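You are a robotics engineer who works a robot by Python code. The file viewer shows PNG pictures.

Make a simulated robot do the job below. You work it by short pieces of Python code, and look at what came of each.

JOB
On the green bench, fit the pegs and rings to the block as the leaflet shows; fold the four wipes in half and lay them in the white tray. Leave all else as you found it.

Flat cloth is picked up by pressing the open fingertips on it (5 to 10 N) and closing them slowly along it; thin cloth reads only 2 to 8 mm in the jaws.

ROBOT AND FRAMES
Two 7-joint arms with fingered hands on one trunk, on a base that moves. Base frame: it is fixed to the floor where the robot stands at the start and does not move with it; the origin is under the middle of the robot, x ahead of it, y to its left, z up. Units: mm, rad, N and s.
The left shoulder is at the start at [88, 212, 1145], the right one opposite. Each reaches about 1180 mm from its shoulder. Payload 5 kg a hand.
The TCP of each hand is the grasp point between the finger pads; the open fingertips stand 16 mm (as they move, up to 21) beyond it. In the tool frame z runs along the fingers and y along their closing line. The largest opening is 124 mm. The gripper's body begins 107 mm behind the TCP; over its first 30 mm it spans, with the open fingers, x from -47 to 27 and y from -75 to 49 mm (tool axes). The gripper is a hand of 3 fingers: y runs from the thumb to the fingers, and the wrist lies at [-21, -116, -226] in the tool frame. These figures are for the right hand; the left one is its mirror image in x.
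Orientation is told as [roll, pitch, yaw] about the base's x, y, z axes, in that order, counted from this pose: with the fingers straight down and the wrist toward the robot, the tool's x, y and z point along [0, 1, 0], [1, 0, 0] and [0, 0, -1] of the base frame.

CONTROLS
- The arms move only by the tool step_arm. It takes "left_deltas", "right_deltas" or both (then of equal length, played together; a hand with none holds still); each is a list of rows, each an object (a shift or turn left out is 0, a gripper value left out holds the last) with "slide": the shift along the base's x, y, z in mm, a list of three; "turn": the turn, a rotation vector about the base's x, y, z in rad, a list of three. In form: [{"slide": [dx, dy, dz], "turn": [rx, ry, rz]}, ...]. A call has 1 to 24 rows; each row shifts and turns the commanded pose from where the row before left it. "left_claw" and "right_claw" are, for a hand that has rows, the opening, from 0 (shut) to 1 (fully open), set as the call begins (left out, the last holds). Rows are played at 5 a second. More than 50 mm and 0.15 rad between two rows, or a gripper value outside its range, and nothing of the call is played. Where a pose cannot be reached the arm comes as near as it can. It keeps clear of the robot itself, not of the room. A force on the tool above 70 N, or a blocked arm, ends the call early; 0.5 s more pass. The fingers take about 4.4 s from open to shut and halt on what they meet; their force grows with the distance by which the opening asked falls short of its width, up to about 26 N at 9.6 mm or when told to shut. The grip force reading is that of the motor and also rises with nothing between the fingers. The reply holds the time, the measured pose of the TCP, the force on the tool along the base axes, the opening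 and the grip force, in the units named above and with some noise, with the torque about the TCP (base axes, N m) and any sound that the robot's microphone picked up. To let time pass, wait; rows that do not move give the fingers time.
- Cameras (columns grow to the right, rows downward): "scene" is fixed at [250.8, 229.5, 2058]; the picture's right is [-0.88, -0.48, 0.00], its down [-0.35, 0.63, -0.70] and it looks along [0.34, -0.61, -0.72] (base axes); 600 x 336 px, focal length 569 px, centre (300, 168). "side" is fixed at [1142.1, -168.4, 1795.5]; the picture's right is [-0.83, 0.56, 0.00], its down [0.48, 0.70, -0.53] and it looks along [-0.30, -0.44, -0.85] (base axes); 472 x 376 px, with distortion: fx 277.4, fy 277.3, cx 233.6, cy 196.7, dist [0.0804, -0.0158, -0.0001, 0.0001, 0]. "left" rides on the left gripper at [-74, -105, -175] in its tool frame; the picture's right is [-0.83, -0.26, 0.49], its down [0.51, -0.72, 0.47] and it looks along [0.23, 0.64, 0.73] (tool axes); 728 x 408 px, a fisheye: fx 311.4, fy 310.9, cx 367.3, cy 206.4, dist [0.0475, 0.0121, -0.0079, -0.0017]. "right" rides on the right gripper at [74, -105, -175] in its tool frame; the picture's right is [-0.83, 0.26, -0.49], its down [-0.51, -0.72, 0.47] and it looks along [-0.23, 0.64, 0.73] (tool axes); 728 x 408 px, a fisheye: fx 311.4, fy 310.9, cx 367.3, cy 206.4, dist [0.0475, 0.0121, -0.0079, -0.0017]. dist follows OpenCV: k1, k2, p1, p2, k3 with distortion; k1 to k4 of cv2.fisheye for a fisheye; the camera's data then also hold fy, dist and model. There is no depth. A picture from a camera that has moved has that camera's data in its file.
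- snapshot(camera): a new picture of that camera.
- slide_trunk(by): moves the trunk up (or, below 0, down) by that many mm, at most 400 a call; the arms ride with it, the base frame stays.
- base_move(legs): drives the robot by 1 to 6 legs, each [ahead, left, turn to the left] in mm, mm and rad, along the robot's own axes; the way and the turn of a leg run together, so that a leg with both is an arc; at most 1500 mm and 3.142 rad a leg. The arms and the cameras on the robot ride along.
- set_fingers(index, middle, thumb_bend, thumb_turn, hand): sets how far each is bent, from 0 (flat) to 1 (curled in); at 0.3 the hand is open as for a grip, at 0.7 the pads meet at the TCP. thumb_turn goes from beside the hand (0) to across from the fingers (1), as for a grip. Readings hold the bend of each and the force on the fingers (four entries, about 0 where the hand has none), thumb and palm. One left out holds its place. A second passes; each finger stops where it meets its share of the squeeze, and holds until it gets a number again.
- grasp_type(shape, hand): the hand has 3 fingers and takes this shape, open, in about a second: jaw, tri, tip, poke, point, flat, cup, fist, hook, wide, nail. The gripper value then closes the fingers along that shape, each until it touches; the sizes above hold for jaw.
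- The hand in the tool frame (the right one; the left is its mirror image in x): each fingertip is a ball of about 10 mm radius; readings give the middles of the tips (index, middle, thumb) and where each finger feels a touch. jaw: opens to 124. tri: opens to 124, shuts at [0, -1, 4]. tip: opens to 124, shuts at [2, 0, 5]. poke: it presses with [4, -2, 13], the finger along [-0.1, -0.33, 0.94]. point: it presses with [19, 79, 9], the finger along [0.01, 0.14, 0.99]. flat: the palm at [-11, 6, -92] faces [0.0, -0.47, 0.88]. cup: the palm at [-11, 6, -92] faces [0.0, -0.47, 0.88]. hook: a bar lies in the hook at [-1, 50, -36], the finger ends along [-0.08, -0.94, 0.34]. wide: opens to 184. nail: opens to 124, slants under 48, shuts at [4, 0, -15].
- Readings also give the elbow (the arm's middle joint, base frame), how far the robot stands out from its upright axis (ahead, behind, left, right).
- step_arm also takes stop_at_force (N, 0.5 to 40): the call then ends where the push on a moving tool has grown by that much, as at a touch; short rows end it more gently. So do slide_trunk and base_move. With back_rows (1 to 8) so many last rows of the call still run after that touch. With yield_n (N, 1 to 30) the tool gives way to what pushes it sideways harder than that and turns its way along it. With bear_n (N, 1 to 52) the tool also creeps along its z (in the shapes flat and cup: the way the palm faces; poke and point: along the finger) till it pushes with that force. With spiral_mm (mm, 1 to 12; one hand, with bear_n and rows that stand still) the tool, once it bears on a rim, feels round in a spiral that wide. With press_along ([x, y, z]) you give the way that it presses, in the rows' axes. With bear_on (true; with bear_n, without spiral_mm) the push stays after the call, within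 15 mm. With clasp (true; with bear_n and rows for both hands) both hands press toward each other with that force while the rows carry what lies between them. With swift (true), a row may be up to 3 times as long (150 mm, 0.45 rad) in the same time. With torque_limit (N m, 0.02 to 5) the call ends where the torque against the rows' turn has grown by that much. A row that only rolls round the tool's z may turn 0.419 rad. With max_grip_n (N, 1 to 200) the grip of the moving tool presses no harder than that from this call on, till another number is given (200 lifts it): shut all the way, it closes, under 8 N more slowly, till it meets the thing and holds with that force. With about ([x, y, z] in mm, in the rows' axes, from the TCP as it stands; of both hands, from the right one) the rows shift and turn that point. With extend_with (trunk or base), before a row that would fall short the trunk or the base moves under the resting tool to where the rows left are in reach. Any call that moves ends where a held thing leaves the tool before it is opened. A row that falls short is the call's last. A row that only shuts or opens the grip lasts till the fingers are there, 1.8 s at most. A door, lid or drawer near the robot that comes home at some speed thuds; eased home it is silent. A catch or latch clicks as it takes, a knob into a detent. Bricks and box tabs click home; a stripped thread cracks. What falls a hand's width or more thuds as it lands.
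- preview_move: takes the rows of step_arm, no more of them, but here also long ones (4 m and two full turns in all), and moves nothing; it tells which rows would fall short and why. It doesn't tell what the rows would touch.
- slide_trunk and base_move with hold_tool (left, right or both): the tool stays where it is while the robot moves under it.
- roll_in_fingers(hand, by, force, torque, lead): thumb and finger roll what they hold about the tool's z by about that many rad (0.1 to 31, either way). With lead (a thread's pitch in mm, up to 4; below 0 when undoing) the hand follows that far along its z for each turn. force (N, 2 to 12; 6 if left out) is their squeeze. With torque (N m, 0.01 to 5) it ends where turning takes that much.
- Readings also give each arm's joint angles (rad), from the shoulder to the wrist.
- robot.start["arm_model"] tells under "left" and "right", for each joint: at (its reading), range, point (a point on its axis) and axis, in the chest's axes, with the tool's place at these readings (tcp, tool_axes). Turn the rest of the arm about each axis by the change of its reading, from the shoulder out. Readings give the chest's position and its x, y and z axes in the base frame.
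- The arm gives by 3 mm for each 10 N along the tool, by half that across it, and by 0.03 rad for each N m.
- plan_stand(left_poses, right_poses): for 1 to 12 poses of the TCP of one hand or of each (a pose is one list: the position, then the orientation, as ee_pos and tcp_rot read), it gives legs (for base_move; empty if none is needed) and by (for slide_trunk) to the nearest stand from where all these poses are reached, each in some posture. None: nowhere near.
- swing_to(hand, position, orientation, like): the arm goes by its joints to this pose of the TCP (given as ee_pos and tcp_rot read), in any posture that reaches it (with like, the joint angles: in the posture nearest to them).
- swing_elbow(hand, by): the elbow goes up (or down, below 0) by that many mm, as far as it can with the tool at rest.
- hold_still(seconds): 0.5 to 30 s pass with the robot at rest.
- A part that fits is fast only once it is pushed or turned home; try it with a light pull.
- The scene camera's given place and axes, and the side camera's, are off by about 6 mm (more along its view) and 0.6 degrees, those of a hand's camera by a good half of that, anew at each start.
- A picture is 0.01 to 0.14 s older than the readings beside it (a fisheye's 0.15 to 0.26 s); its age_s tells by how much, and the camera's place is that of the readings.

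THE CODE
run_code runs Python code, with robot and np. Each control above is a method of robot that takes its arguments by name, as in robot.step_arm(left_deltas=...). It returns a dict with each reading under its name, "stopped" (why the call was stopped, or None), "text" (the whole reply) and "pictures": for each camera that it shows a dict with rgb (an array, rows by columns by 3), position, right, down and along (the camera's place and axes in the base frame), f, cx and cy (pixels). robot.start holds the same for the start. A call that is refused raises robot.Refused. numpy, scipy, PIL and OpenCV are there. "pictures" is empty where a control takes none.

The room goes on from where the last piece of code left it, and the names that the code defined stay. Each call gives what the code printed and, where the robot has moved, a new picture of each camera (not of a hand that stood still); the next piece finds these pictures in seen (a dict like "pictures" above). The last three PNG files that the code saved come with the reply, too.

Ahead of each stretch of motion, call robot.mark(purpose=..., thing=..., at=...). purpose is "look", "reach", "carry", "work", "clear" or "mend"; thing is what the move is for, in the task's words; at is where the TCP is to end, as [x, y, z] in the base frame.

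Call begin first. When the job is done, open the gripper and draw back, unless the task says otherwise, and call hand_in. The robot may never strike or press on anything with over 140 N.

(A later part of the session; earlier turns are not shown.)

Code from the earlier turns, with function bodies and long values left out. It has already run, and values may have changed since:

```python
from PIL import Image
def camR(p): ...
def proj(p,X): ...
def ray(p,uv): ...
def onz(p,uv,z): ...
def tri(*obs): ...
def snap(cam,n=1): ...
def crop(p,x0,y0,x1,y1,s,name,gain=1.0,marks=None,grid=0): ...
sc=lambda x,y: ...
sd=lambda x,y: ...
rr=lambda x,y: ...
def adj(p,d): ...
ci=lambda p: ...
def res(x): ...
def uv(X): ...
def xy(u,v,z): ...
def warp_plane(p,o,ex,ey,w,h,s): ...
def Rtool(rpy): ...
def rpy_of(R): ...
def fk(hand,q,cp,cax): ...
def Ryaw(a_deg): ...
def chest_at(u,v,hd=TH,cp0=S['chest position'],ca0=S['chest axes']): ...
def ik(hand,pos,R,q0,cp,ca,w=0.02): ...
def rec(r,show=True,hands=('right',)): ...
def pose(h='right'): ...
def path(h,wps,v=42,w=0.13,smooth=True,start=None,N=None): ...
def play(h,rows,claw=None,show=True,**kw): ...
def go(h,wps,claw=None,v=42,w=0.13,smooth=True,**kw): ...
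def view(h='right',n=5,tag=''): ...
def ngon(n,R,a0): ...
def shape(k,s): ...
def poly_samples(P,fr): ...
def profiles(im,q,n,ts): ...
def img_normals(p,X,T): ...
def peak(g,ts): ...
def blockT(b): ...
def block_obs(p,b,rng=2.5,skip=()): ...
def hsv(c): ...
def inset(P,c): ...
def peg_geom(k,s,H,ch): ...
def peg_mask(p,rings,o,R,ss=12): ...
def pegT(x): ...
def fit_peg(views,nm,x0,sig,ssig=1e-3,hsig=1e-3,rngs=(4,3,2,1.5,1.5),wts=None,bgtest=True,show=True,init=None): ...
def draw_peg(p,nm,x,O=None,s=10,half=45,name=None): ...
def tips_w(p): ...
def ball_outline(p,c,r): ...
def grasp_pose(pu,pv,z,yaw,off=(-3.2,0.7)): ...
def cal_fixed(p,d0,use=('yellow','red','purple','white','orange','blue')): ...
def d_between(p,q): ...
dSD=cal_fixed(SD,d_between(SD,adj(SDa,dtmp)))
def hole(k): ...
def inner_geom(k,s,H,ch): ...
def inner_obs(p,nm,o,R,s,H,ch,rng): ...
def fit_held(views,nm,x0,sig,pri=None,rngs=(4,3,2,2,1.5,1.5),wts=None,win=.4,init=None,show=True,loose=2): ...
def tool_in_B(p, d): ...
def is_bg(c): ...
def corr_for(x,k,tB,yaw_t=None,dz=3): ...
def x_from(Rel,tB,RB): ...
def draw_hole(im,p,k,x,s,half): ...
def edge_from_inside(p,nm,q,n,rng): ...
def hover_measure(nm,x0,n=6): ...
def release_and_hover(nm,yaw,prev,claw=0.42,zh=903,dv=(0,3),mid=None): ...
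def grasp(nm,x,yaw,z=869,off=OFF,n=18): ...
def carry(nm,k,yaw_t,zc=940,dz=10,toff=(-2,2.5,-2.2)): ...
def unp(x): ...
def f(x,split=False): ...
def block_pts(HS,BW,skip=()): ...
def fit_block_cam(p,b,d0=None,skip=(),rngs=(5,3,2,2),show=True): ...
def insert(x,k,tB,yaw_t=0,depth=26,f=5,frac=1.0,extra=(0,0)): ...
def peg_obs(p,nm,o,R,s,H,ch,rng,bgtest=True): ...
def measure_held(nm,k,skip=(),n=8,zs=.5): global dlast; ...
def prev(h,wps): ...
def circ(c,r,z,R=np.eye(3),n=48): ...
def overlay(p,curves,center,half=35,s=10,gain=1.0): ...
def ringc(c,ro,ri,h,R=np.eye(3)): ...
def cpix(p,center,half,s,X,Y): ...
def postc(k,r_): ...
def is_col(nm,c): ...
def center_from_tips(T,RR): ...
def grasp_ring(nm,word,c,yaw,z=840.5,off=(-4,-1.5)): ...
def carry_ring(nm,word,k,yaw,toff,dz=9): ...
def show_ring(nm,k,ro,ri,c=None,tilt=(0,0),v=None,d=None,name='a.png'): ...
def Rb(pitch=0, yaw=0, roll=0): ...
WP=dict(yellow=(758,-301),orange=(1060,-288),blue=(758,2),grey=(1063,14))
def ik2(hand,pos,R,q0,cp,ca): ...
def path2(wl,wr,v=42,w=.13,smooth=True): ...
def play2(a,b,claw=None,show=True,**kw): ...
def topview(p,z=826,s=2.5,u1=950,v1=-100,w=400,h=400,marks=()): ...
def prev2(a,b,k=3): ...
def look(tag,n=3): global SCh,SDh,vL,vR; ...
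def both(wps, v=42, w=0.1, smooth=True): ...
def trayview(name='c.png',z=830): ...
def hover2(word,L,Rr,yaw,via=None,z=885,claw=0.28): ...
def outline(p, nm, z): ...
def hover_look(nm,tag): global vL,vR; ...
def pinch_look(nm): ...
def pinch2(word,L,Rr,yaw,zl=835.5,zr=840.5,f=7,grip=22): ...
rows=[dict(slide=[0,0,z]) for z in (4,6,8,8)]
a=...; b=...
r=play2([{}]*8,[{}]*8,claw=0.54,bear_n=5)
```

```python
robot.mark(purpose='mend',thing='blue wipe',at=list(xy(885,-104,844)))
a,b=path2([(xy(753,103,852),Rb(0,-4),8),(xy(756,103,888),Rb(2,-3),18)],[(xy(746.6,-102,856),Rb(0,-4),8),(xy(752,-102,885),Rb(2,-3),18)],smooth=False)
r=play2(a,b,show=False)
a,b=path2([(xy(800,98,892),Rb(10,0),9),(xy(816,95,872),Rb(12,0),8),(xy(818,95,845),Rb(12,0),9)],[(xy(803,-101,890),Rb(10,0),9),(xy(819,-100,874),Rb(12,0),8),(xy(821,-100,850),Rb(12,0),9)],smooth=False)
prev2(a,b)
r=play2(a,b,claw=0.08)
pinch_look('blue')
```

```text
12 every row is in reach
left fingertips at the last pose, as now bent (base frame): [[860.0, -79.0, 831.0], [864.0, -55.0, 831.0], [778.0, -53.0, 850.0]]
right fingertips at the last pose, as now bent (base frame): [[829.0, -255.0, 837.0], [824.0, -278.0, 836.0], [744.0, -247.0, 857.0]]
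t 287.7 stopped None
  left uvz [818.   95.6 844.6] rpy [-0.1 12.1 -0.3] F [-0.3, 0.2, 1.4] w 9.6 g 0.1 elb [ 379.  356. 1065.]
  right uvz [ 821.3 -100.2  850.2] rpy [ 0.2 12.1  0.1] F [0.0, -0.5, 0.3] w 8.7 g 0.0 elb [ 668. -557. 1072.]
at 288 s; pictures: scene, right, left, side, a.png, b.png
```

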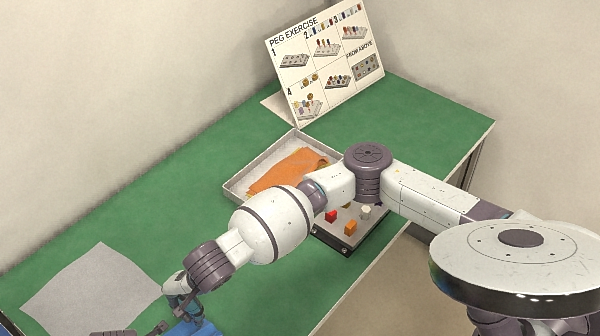

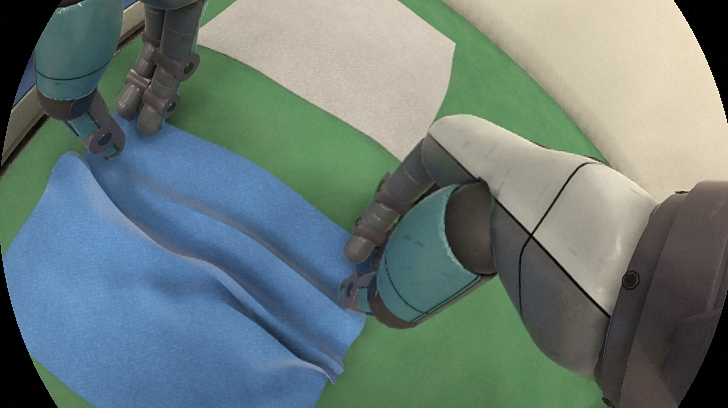

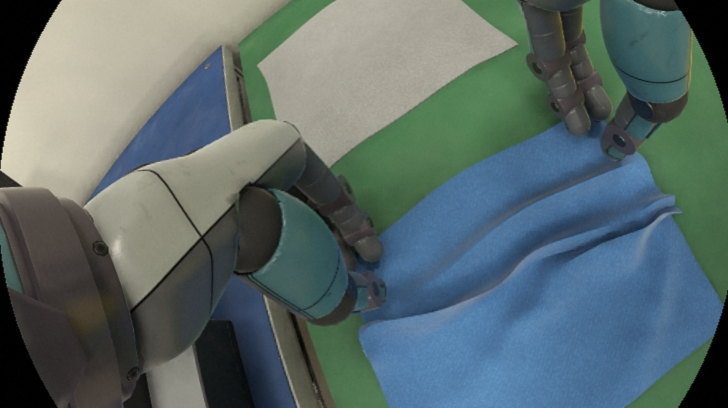

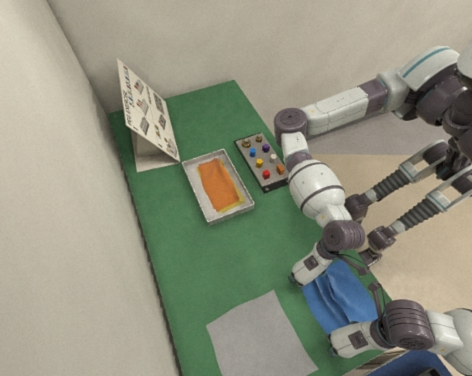

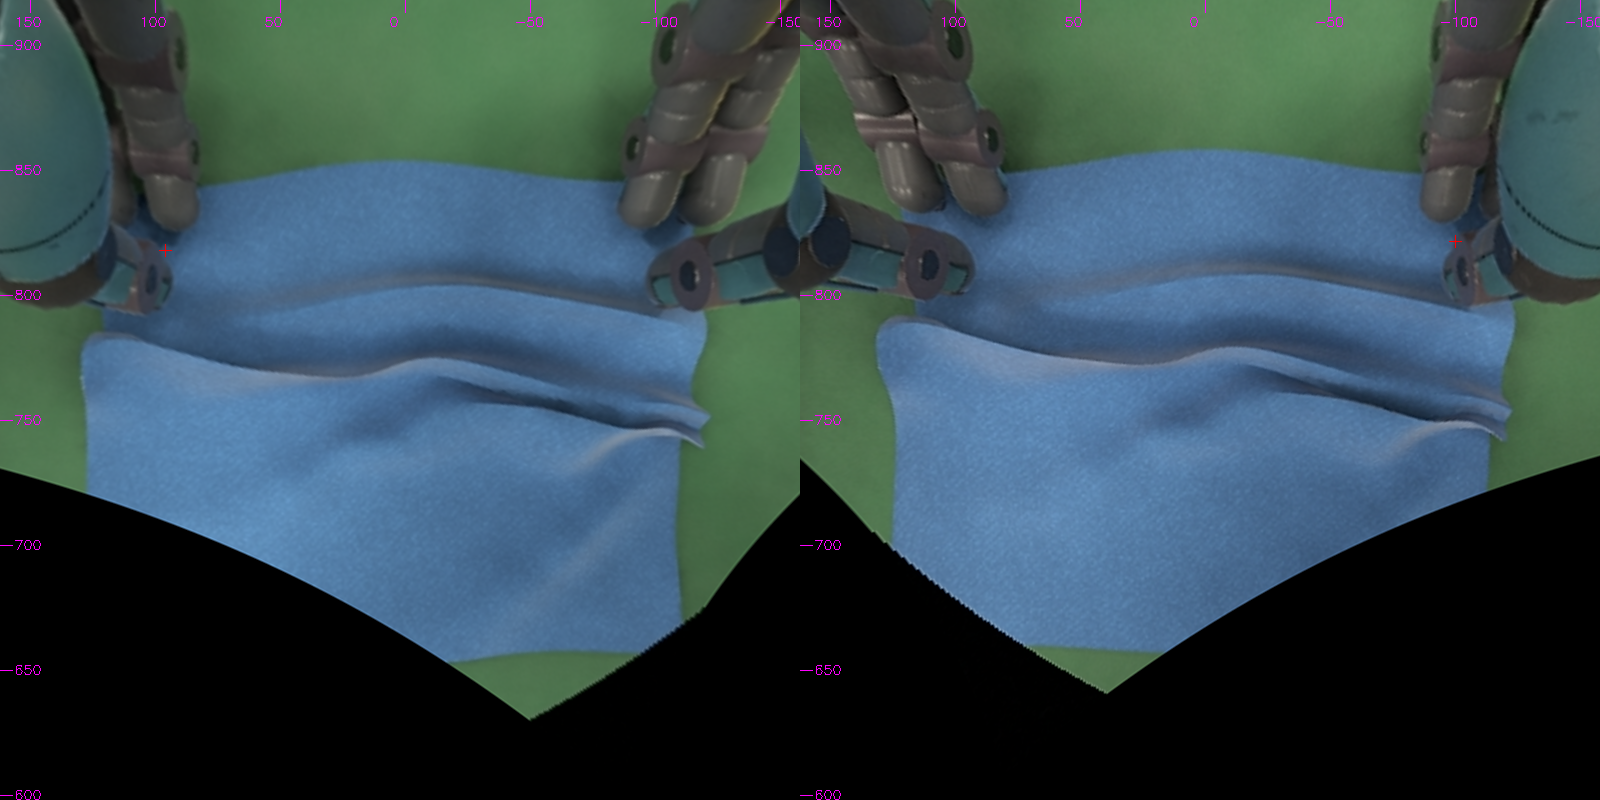

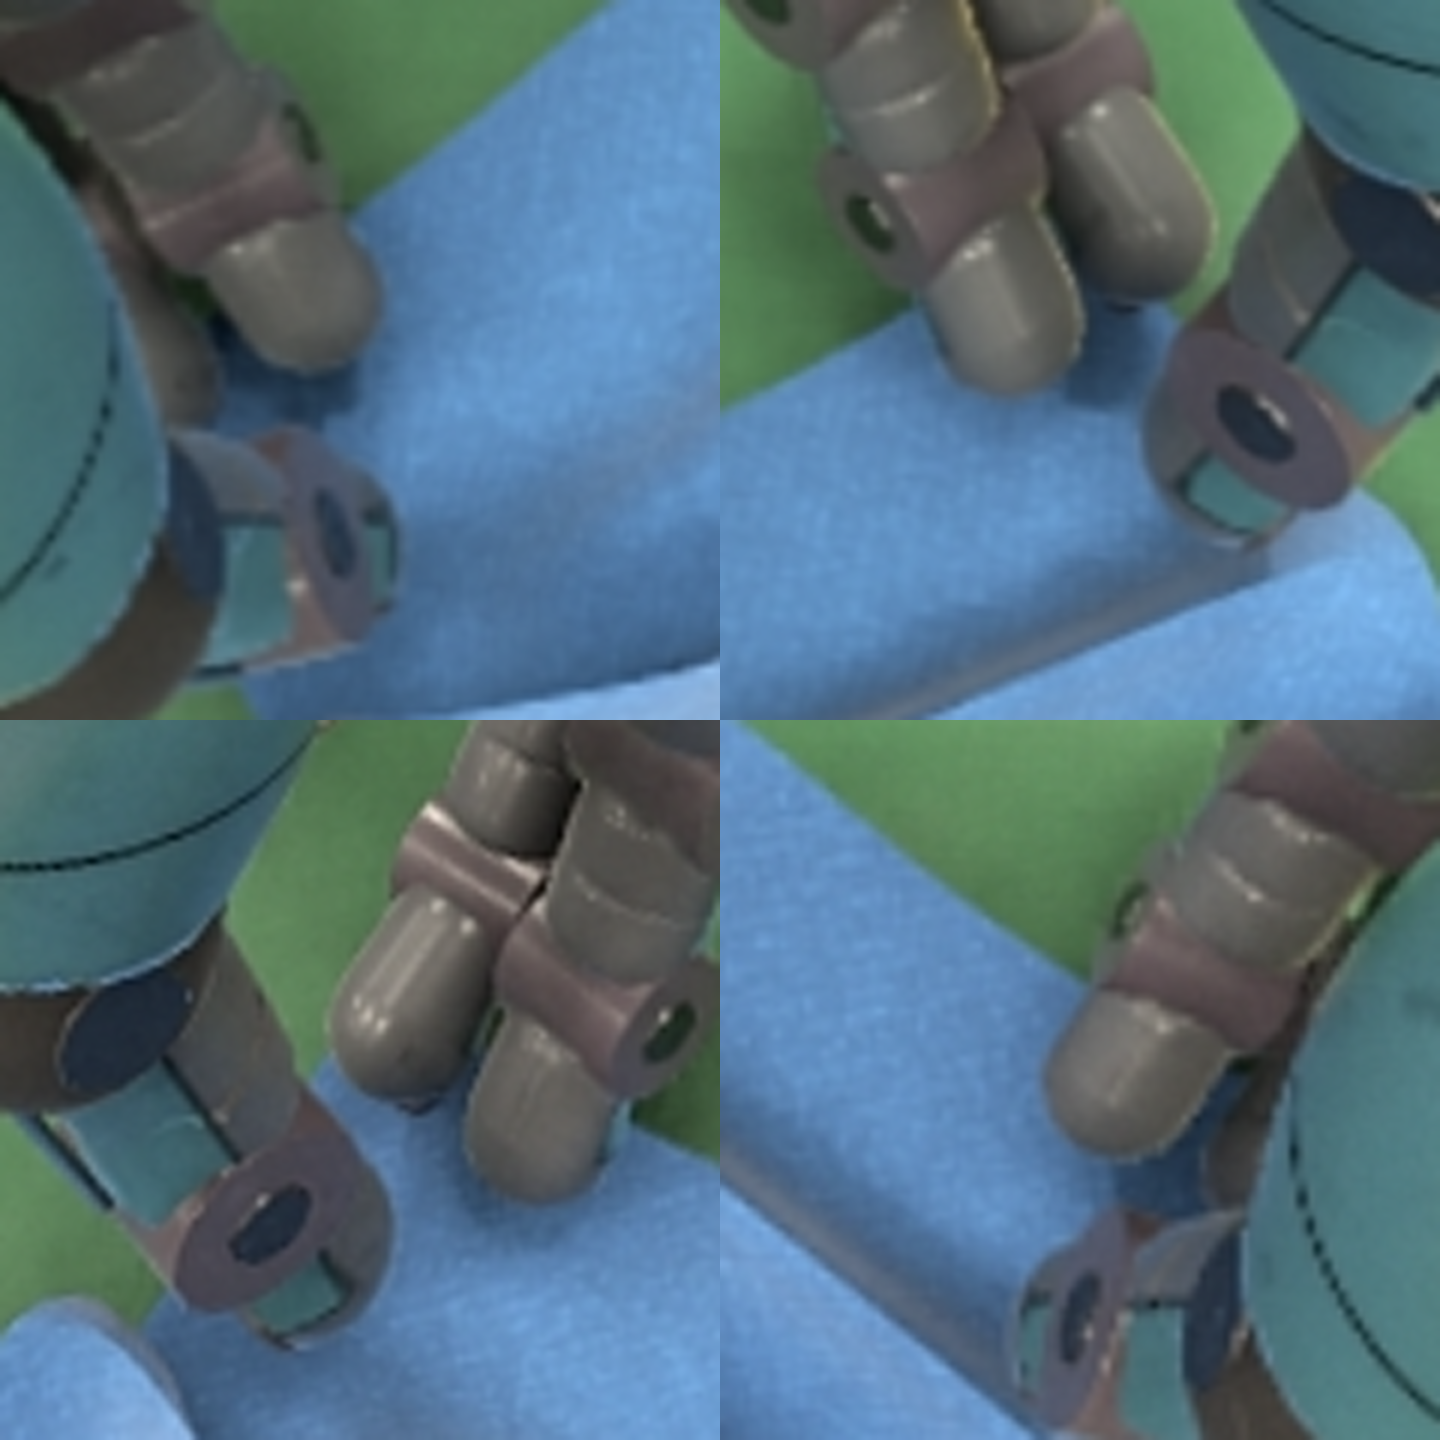

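```python
a,b=path2([(xy(816,94,840),Rb(4,0))],[(xy(820,-98,845),Rb(4,0))],v=4,w=.06,smooth=False)
r=play2(a,b,show=False)
r=play2([{}]*5,[{}]*5,bear_n=4)
d=xy(7.5,0,0)-xy(0,0,0)
rows=[dict(slide=[float(d[0]),float(d[1]),0])]*8
r=play2(rows,rows,bear_n=4)
WP['blue']=(778,2)
pinch_look('blue'); SDh=snap('side',4)
Image.fromarray(topview(adj(SDh,dSD),z=825,u1=950,v1=170,w=340,h=380,s=2.3)).save('b.png')
```

```text
t 290.3 stopped None
  left uvz [815.   93.9 836.8] rpy [0.2 4.  0.2] F [-0.1, -0.3, 0.9] w 10.5 g 0.0 elb [ 351.  367. 1068.]
  right uvz [819.7 -99.  841.1] rpy [ 0.1  3.8 -0.1] F [-0.1, -2.4, 5.1] w 8.4 g 0.0 elb [ 667. -560. 1071.]
t 292.5 stopped None
  left uvz [873.7  93.8 836.7] rpy [0.1 4.  0.1] F [-2.7, 0.6, 5.0] w 10.2 g 0.0 elb [ 397.  344. 1047.]
  right uvz [876.9 -97.8 840.8] rpy [0.1 4.  0.1] F [-4.7, -0.5, 6.7] w 9.6 g 0.1 elb [ 668. -549. 1070.]
at 292 s; pictures: scene, right, left, side, a.png, b.png
```

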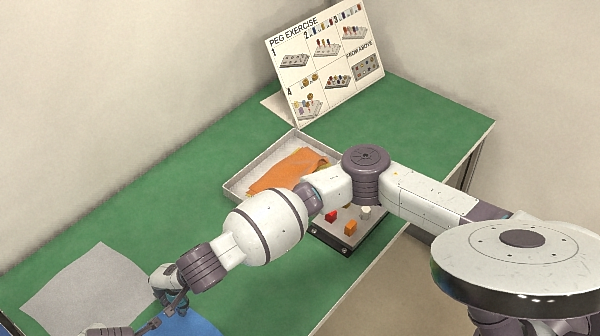

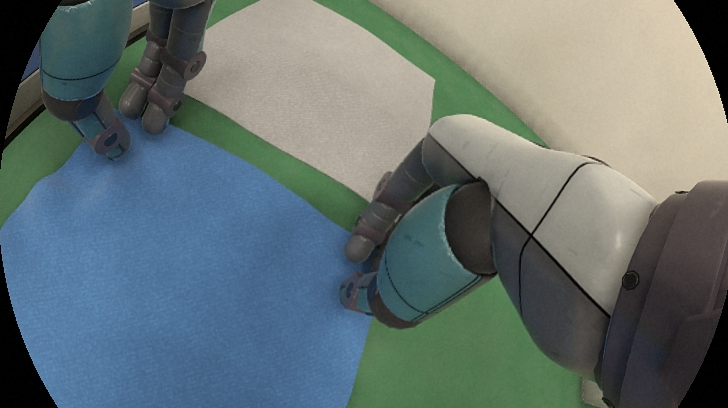

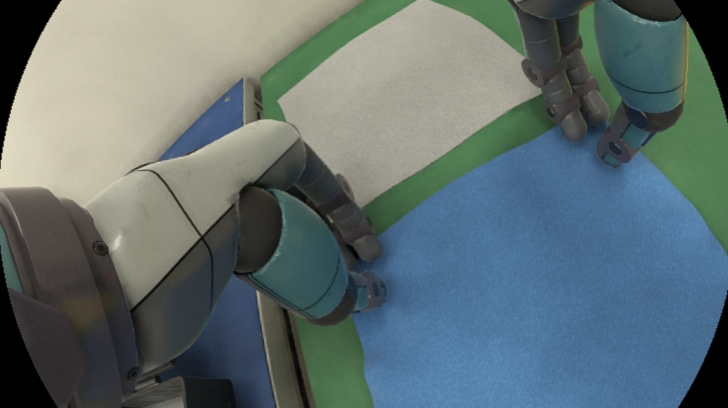

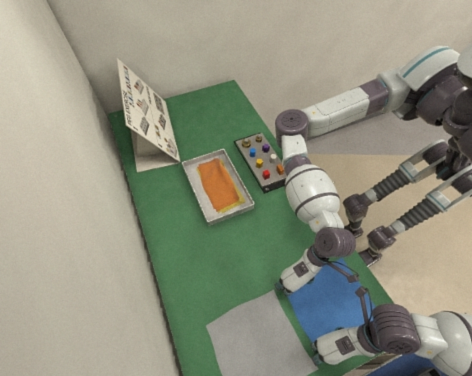

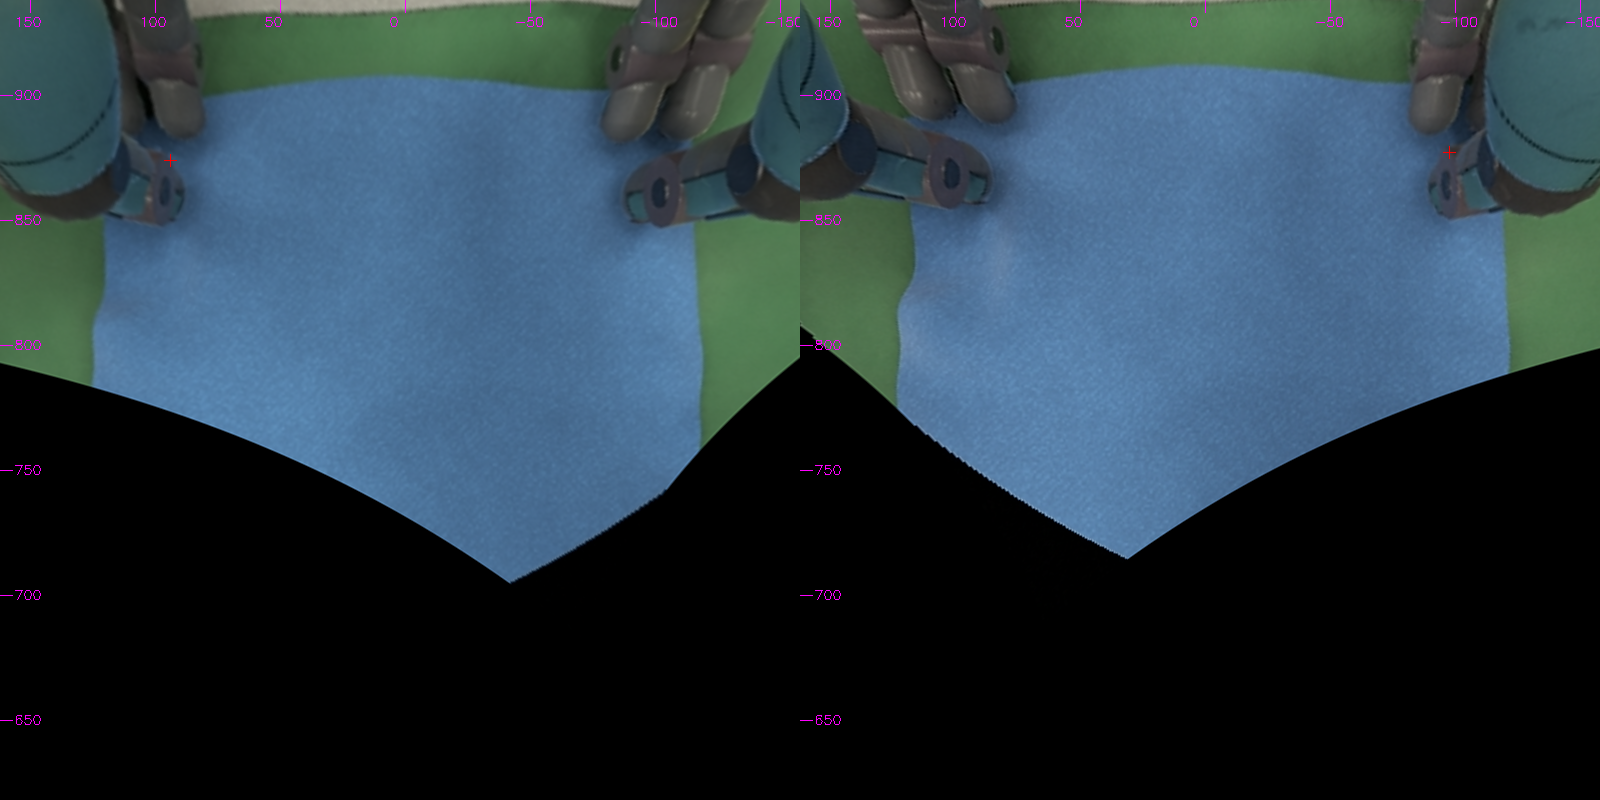

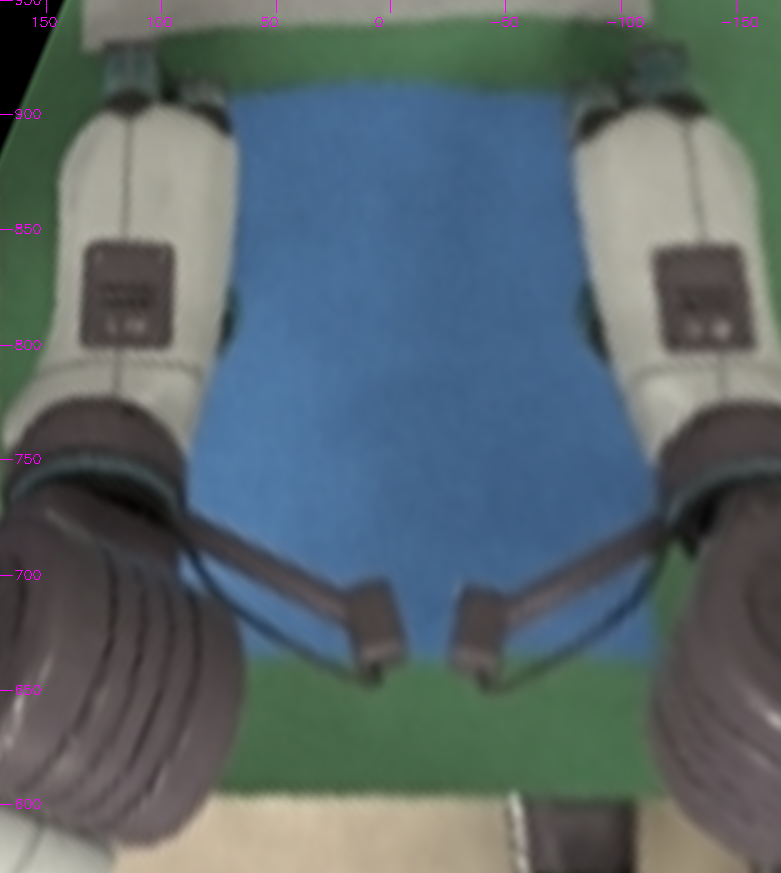

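```python
robot.mark(purpose='reach',thing='blue wipe',at=list(xy(780,-98,841)))
a,b=path2([(xy(874,94,850),Rb(4,0),7),(xy(850,97,872),Rb(2,0),14),(xy(790,102,876),Rb(0,0),14),(xy(778,102,870),Rb(0,0),8)],[(xy(877,-98,854),Rb(4,0),7),(xy(853,-98,876),Rb(2,0),14),(xy(792,-98,880),Rb(0,0),14),(xy(780,-98,874),Rb(0,0),8)],smooth=False)
r=play2(a[:2],b[:2],show=False)
r=play2(a[2:],b[2:],claw=0.45)
hover_look('blue','hover blue2')
```

```text
t 295.7 stopped None
  left uvz [779.2 103.2 867.1] rpy [ 0.1  0.3 -0.2] F [0.0, -0.5, 0.6] w 53.1 g 0.1 elb [ 305.  383. 1093.]
  right uvz [782.8 -97.5 870.9] rpy [ 0.  0. -0.] F [-0.1, -0.4, 0.0] w 52.8 g 0.0 elb [ 668. -562. 1078.]
at 296 s; pictures: scene, right, left, side, a.png
```

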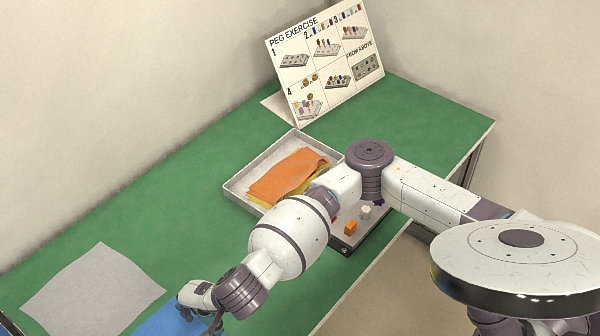

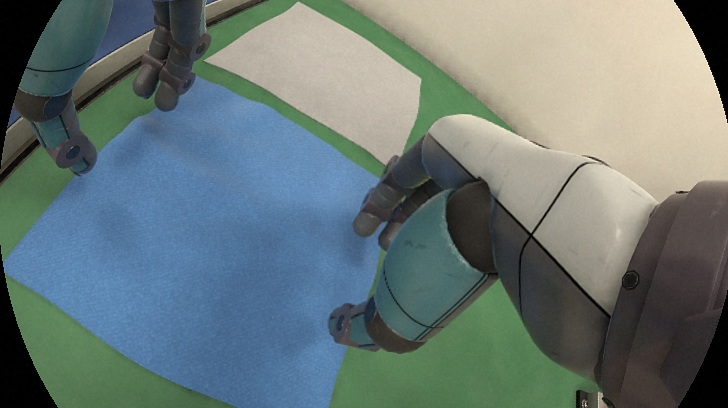

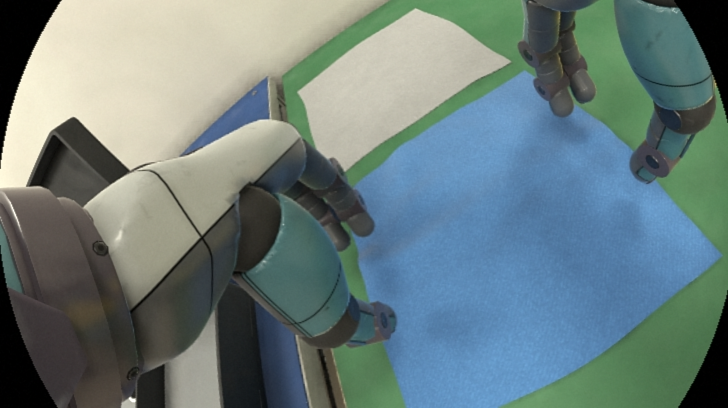

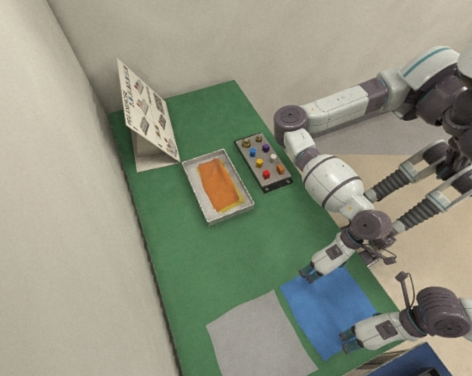

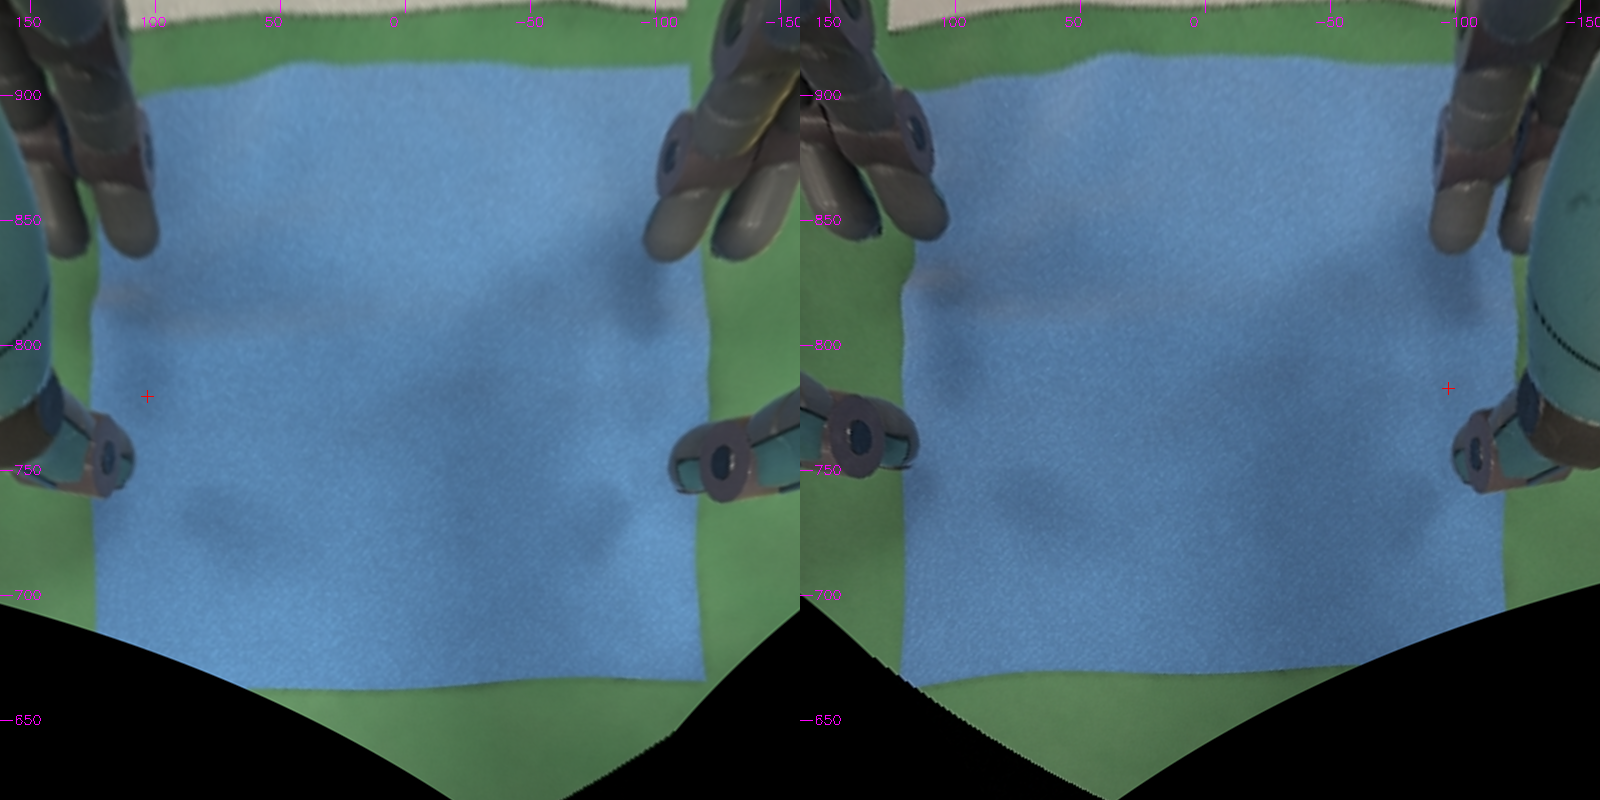

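```python
def press2(word,L,Rr,yaw,zl=835.5,zr=840.5,f=6):
    robot.mark(purpose='reach',thing=word,at=list(xy(*Rr,841)))
    a,b=path2([(xy(*L,zl+14),Rb(0,yaw),12),(xy(*L,zl+4),Rb(0,yaw),6)],[(xy(*Rr,zr+14),Rb(0,yaw),12),(xy(*Rr,zr+4),Rb(0,yaw),6)],smooth=False)
    r=play2(a,b,show=False)
    r=play2([{}]*6,[{}]*6,bear_n=f)
    if min(r['left_contact_force'][2],r['right_contact_force'][2])<f-2: r=play2([{}]*4,[{}]*4,bear_n=f)
    return r
r=press2('blue wipe',(783,102),(792.5,-100),1)
robot.mark(purpose='work',thing='blue wipe',at=list(pose('right')[0]))
r=play2([{}]*2,[{}]*2,claw=0.39,bear_n=6,max_grip_n=22)
r=play2([{}]*2,[{}]*2,claw=0.31,bear_n=6)
for h in('left','right'): print(r[h+'_fingertips'])
WP['blue']=(788,2)
pinch_look('blue')
```

```text
t 298.5 stopped None
  left uvz [782.9 101.9 835.4] rpy [ 0.1 -0.5  1.3] F [0.4, 0.7, 4.7] w 54.9 g 0.1 elb [ 309.  382. 1082.]
  right uvz [ 792.5 -100.5  839.3] rpy [-0.1 -0.2  0.8] F [0.4, -0.8, 6.0] w 54.9 g 0.1 elb [ 665. -565. 1064.]
t 299.6 stopped None
  left uvz [783.7 101.6 834.2] rpy [ 0.1 -0.5  1.3] F [1.2, 0.3, 4.7] w 35.7 g 3.1 elb [ 309.  381. 1082.]
  right uvz [ 793.3 -100.5  839. ] rpy [-0.2 -0.3  0.8] F [3.2, -0.6, 5.8] w 35.7 g 2.8 elb [ 665. -565. 1064.]
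t 301.3 stopped None
  left uvz [784.  101.5 835.4] rpy [ 0.  -0.3  1.4] F [2.6, -0.4, 5.7] w 39.9 g 0.1 elb [ 309.  381. 1082.]
  right uvz [ 793.2 -100.5  840. ] rpy [-0.2 -0.4  0.8] F [2.1, -0.6, 7.4] w 37.8 g 0.1 elb [ 665. -565. 1064.]
[[-9.1, 28.9, 4.9], [16.3, 29.2, 5.0], [0.3, -30.7, 4.2]]
[[8.1, 28.6, 4.4], [-15.3, 29.1, 5.0], [0.4, -29.9, 3.4]]
at 301 s; pictures: scene, right, left, side, a.png, b.png
```

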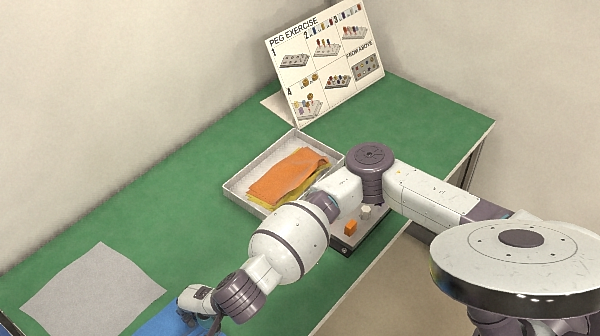

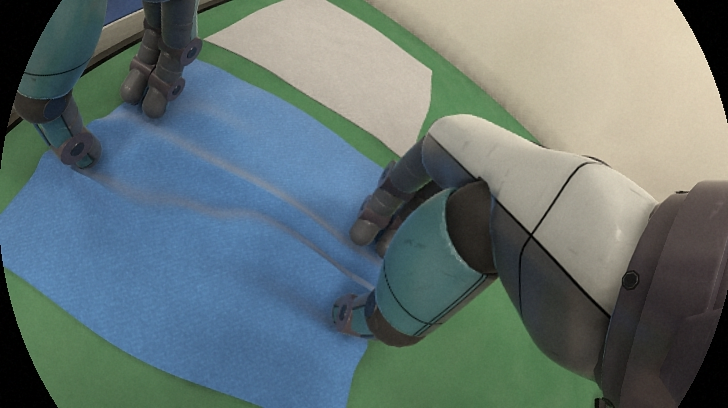

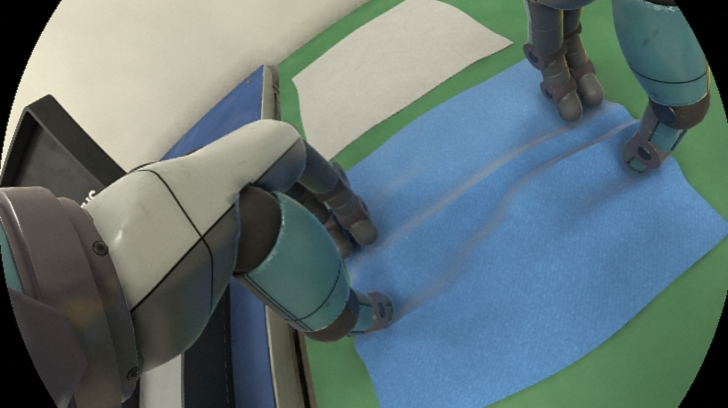

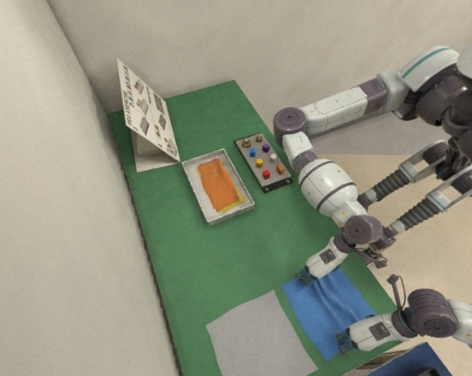

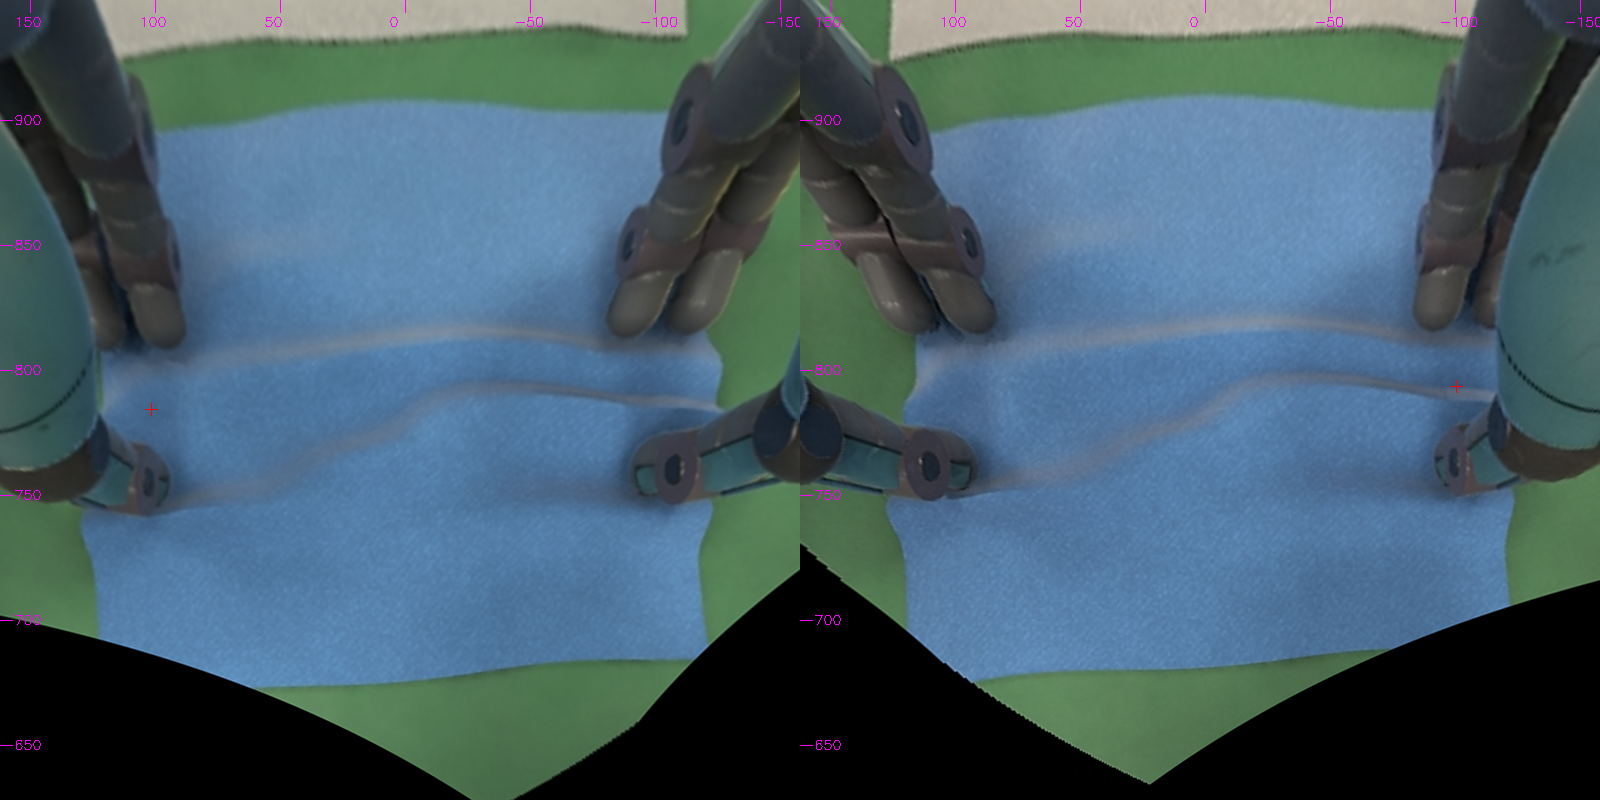

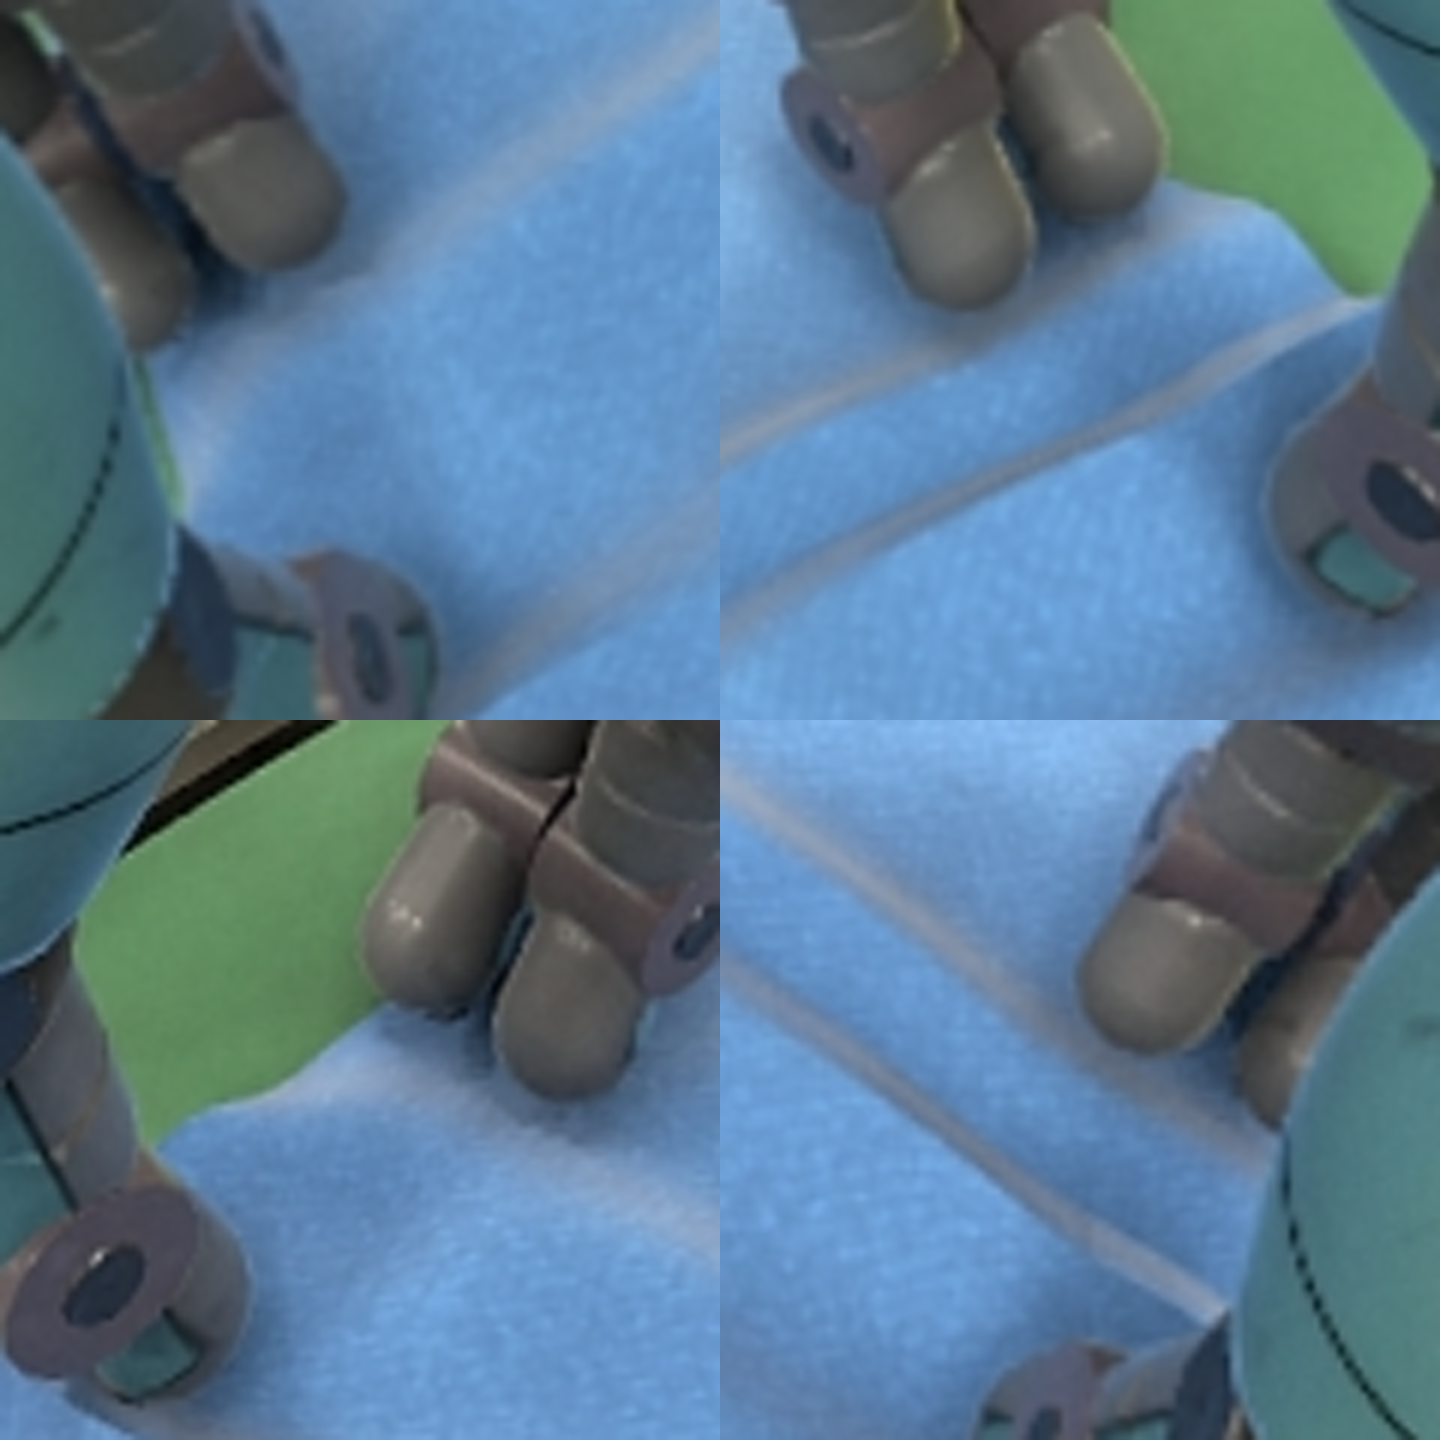

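```python
r=rec(robot.step_arm(left_deltas=[{}]*8,left_claw=0.0,bear_n=6,max_grip_n=22),hands=('left','right'))
print(r['left_fingertips'])
pinch_look('blue')
```

```text
t 305.5 stopped None
  left uvz [782.6 100.3 836.2] rpy [-0.1 -0.4  1.3] F [-0.2, -2.1, 6.6] w 0.0 g 21.7 elb [ 309.  382. 1082.]
  right uvz [ 792.8 -100.4  839. ] rpy [-0.1 -0.3  0.8] F [2.3, 0.0, 4.0] w 36.0 g 1.7 elb [ 665. -565. 1063.]
[[-3.7, 6.9, 4.9], [15.6, 9.0, 2.0], [5.9, -6.6, 2.4]]
at 306 s; pictures: scene, left, side, a.png, b.png
```

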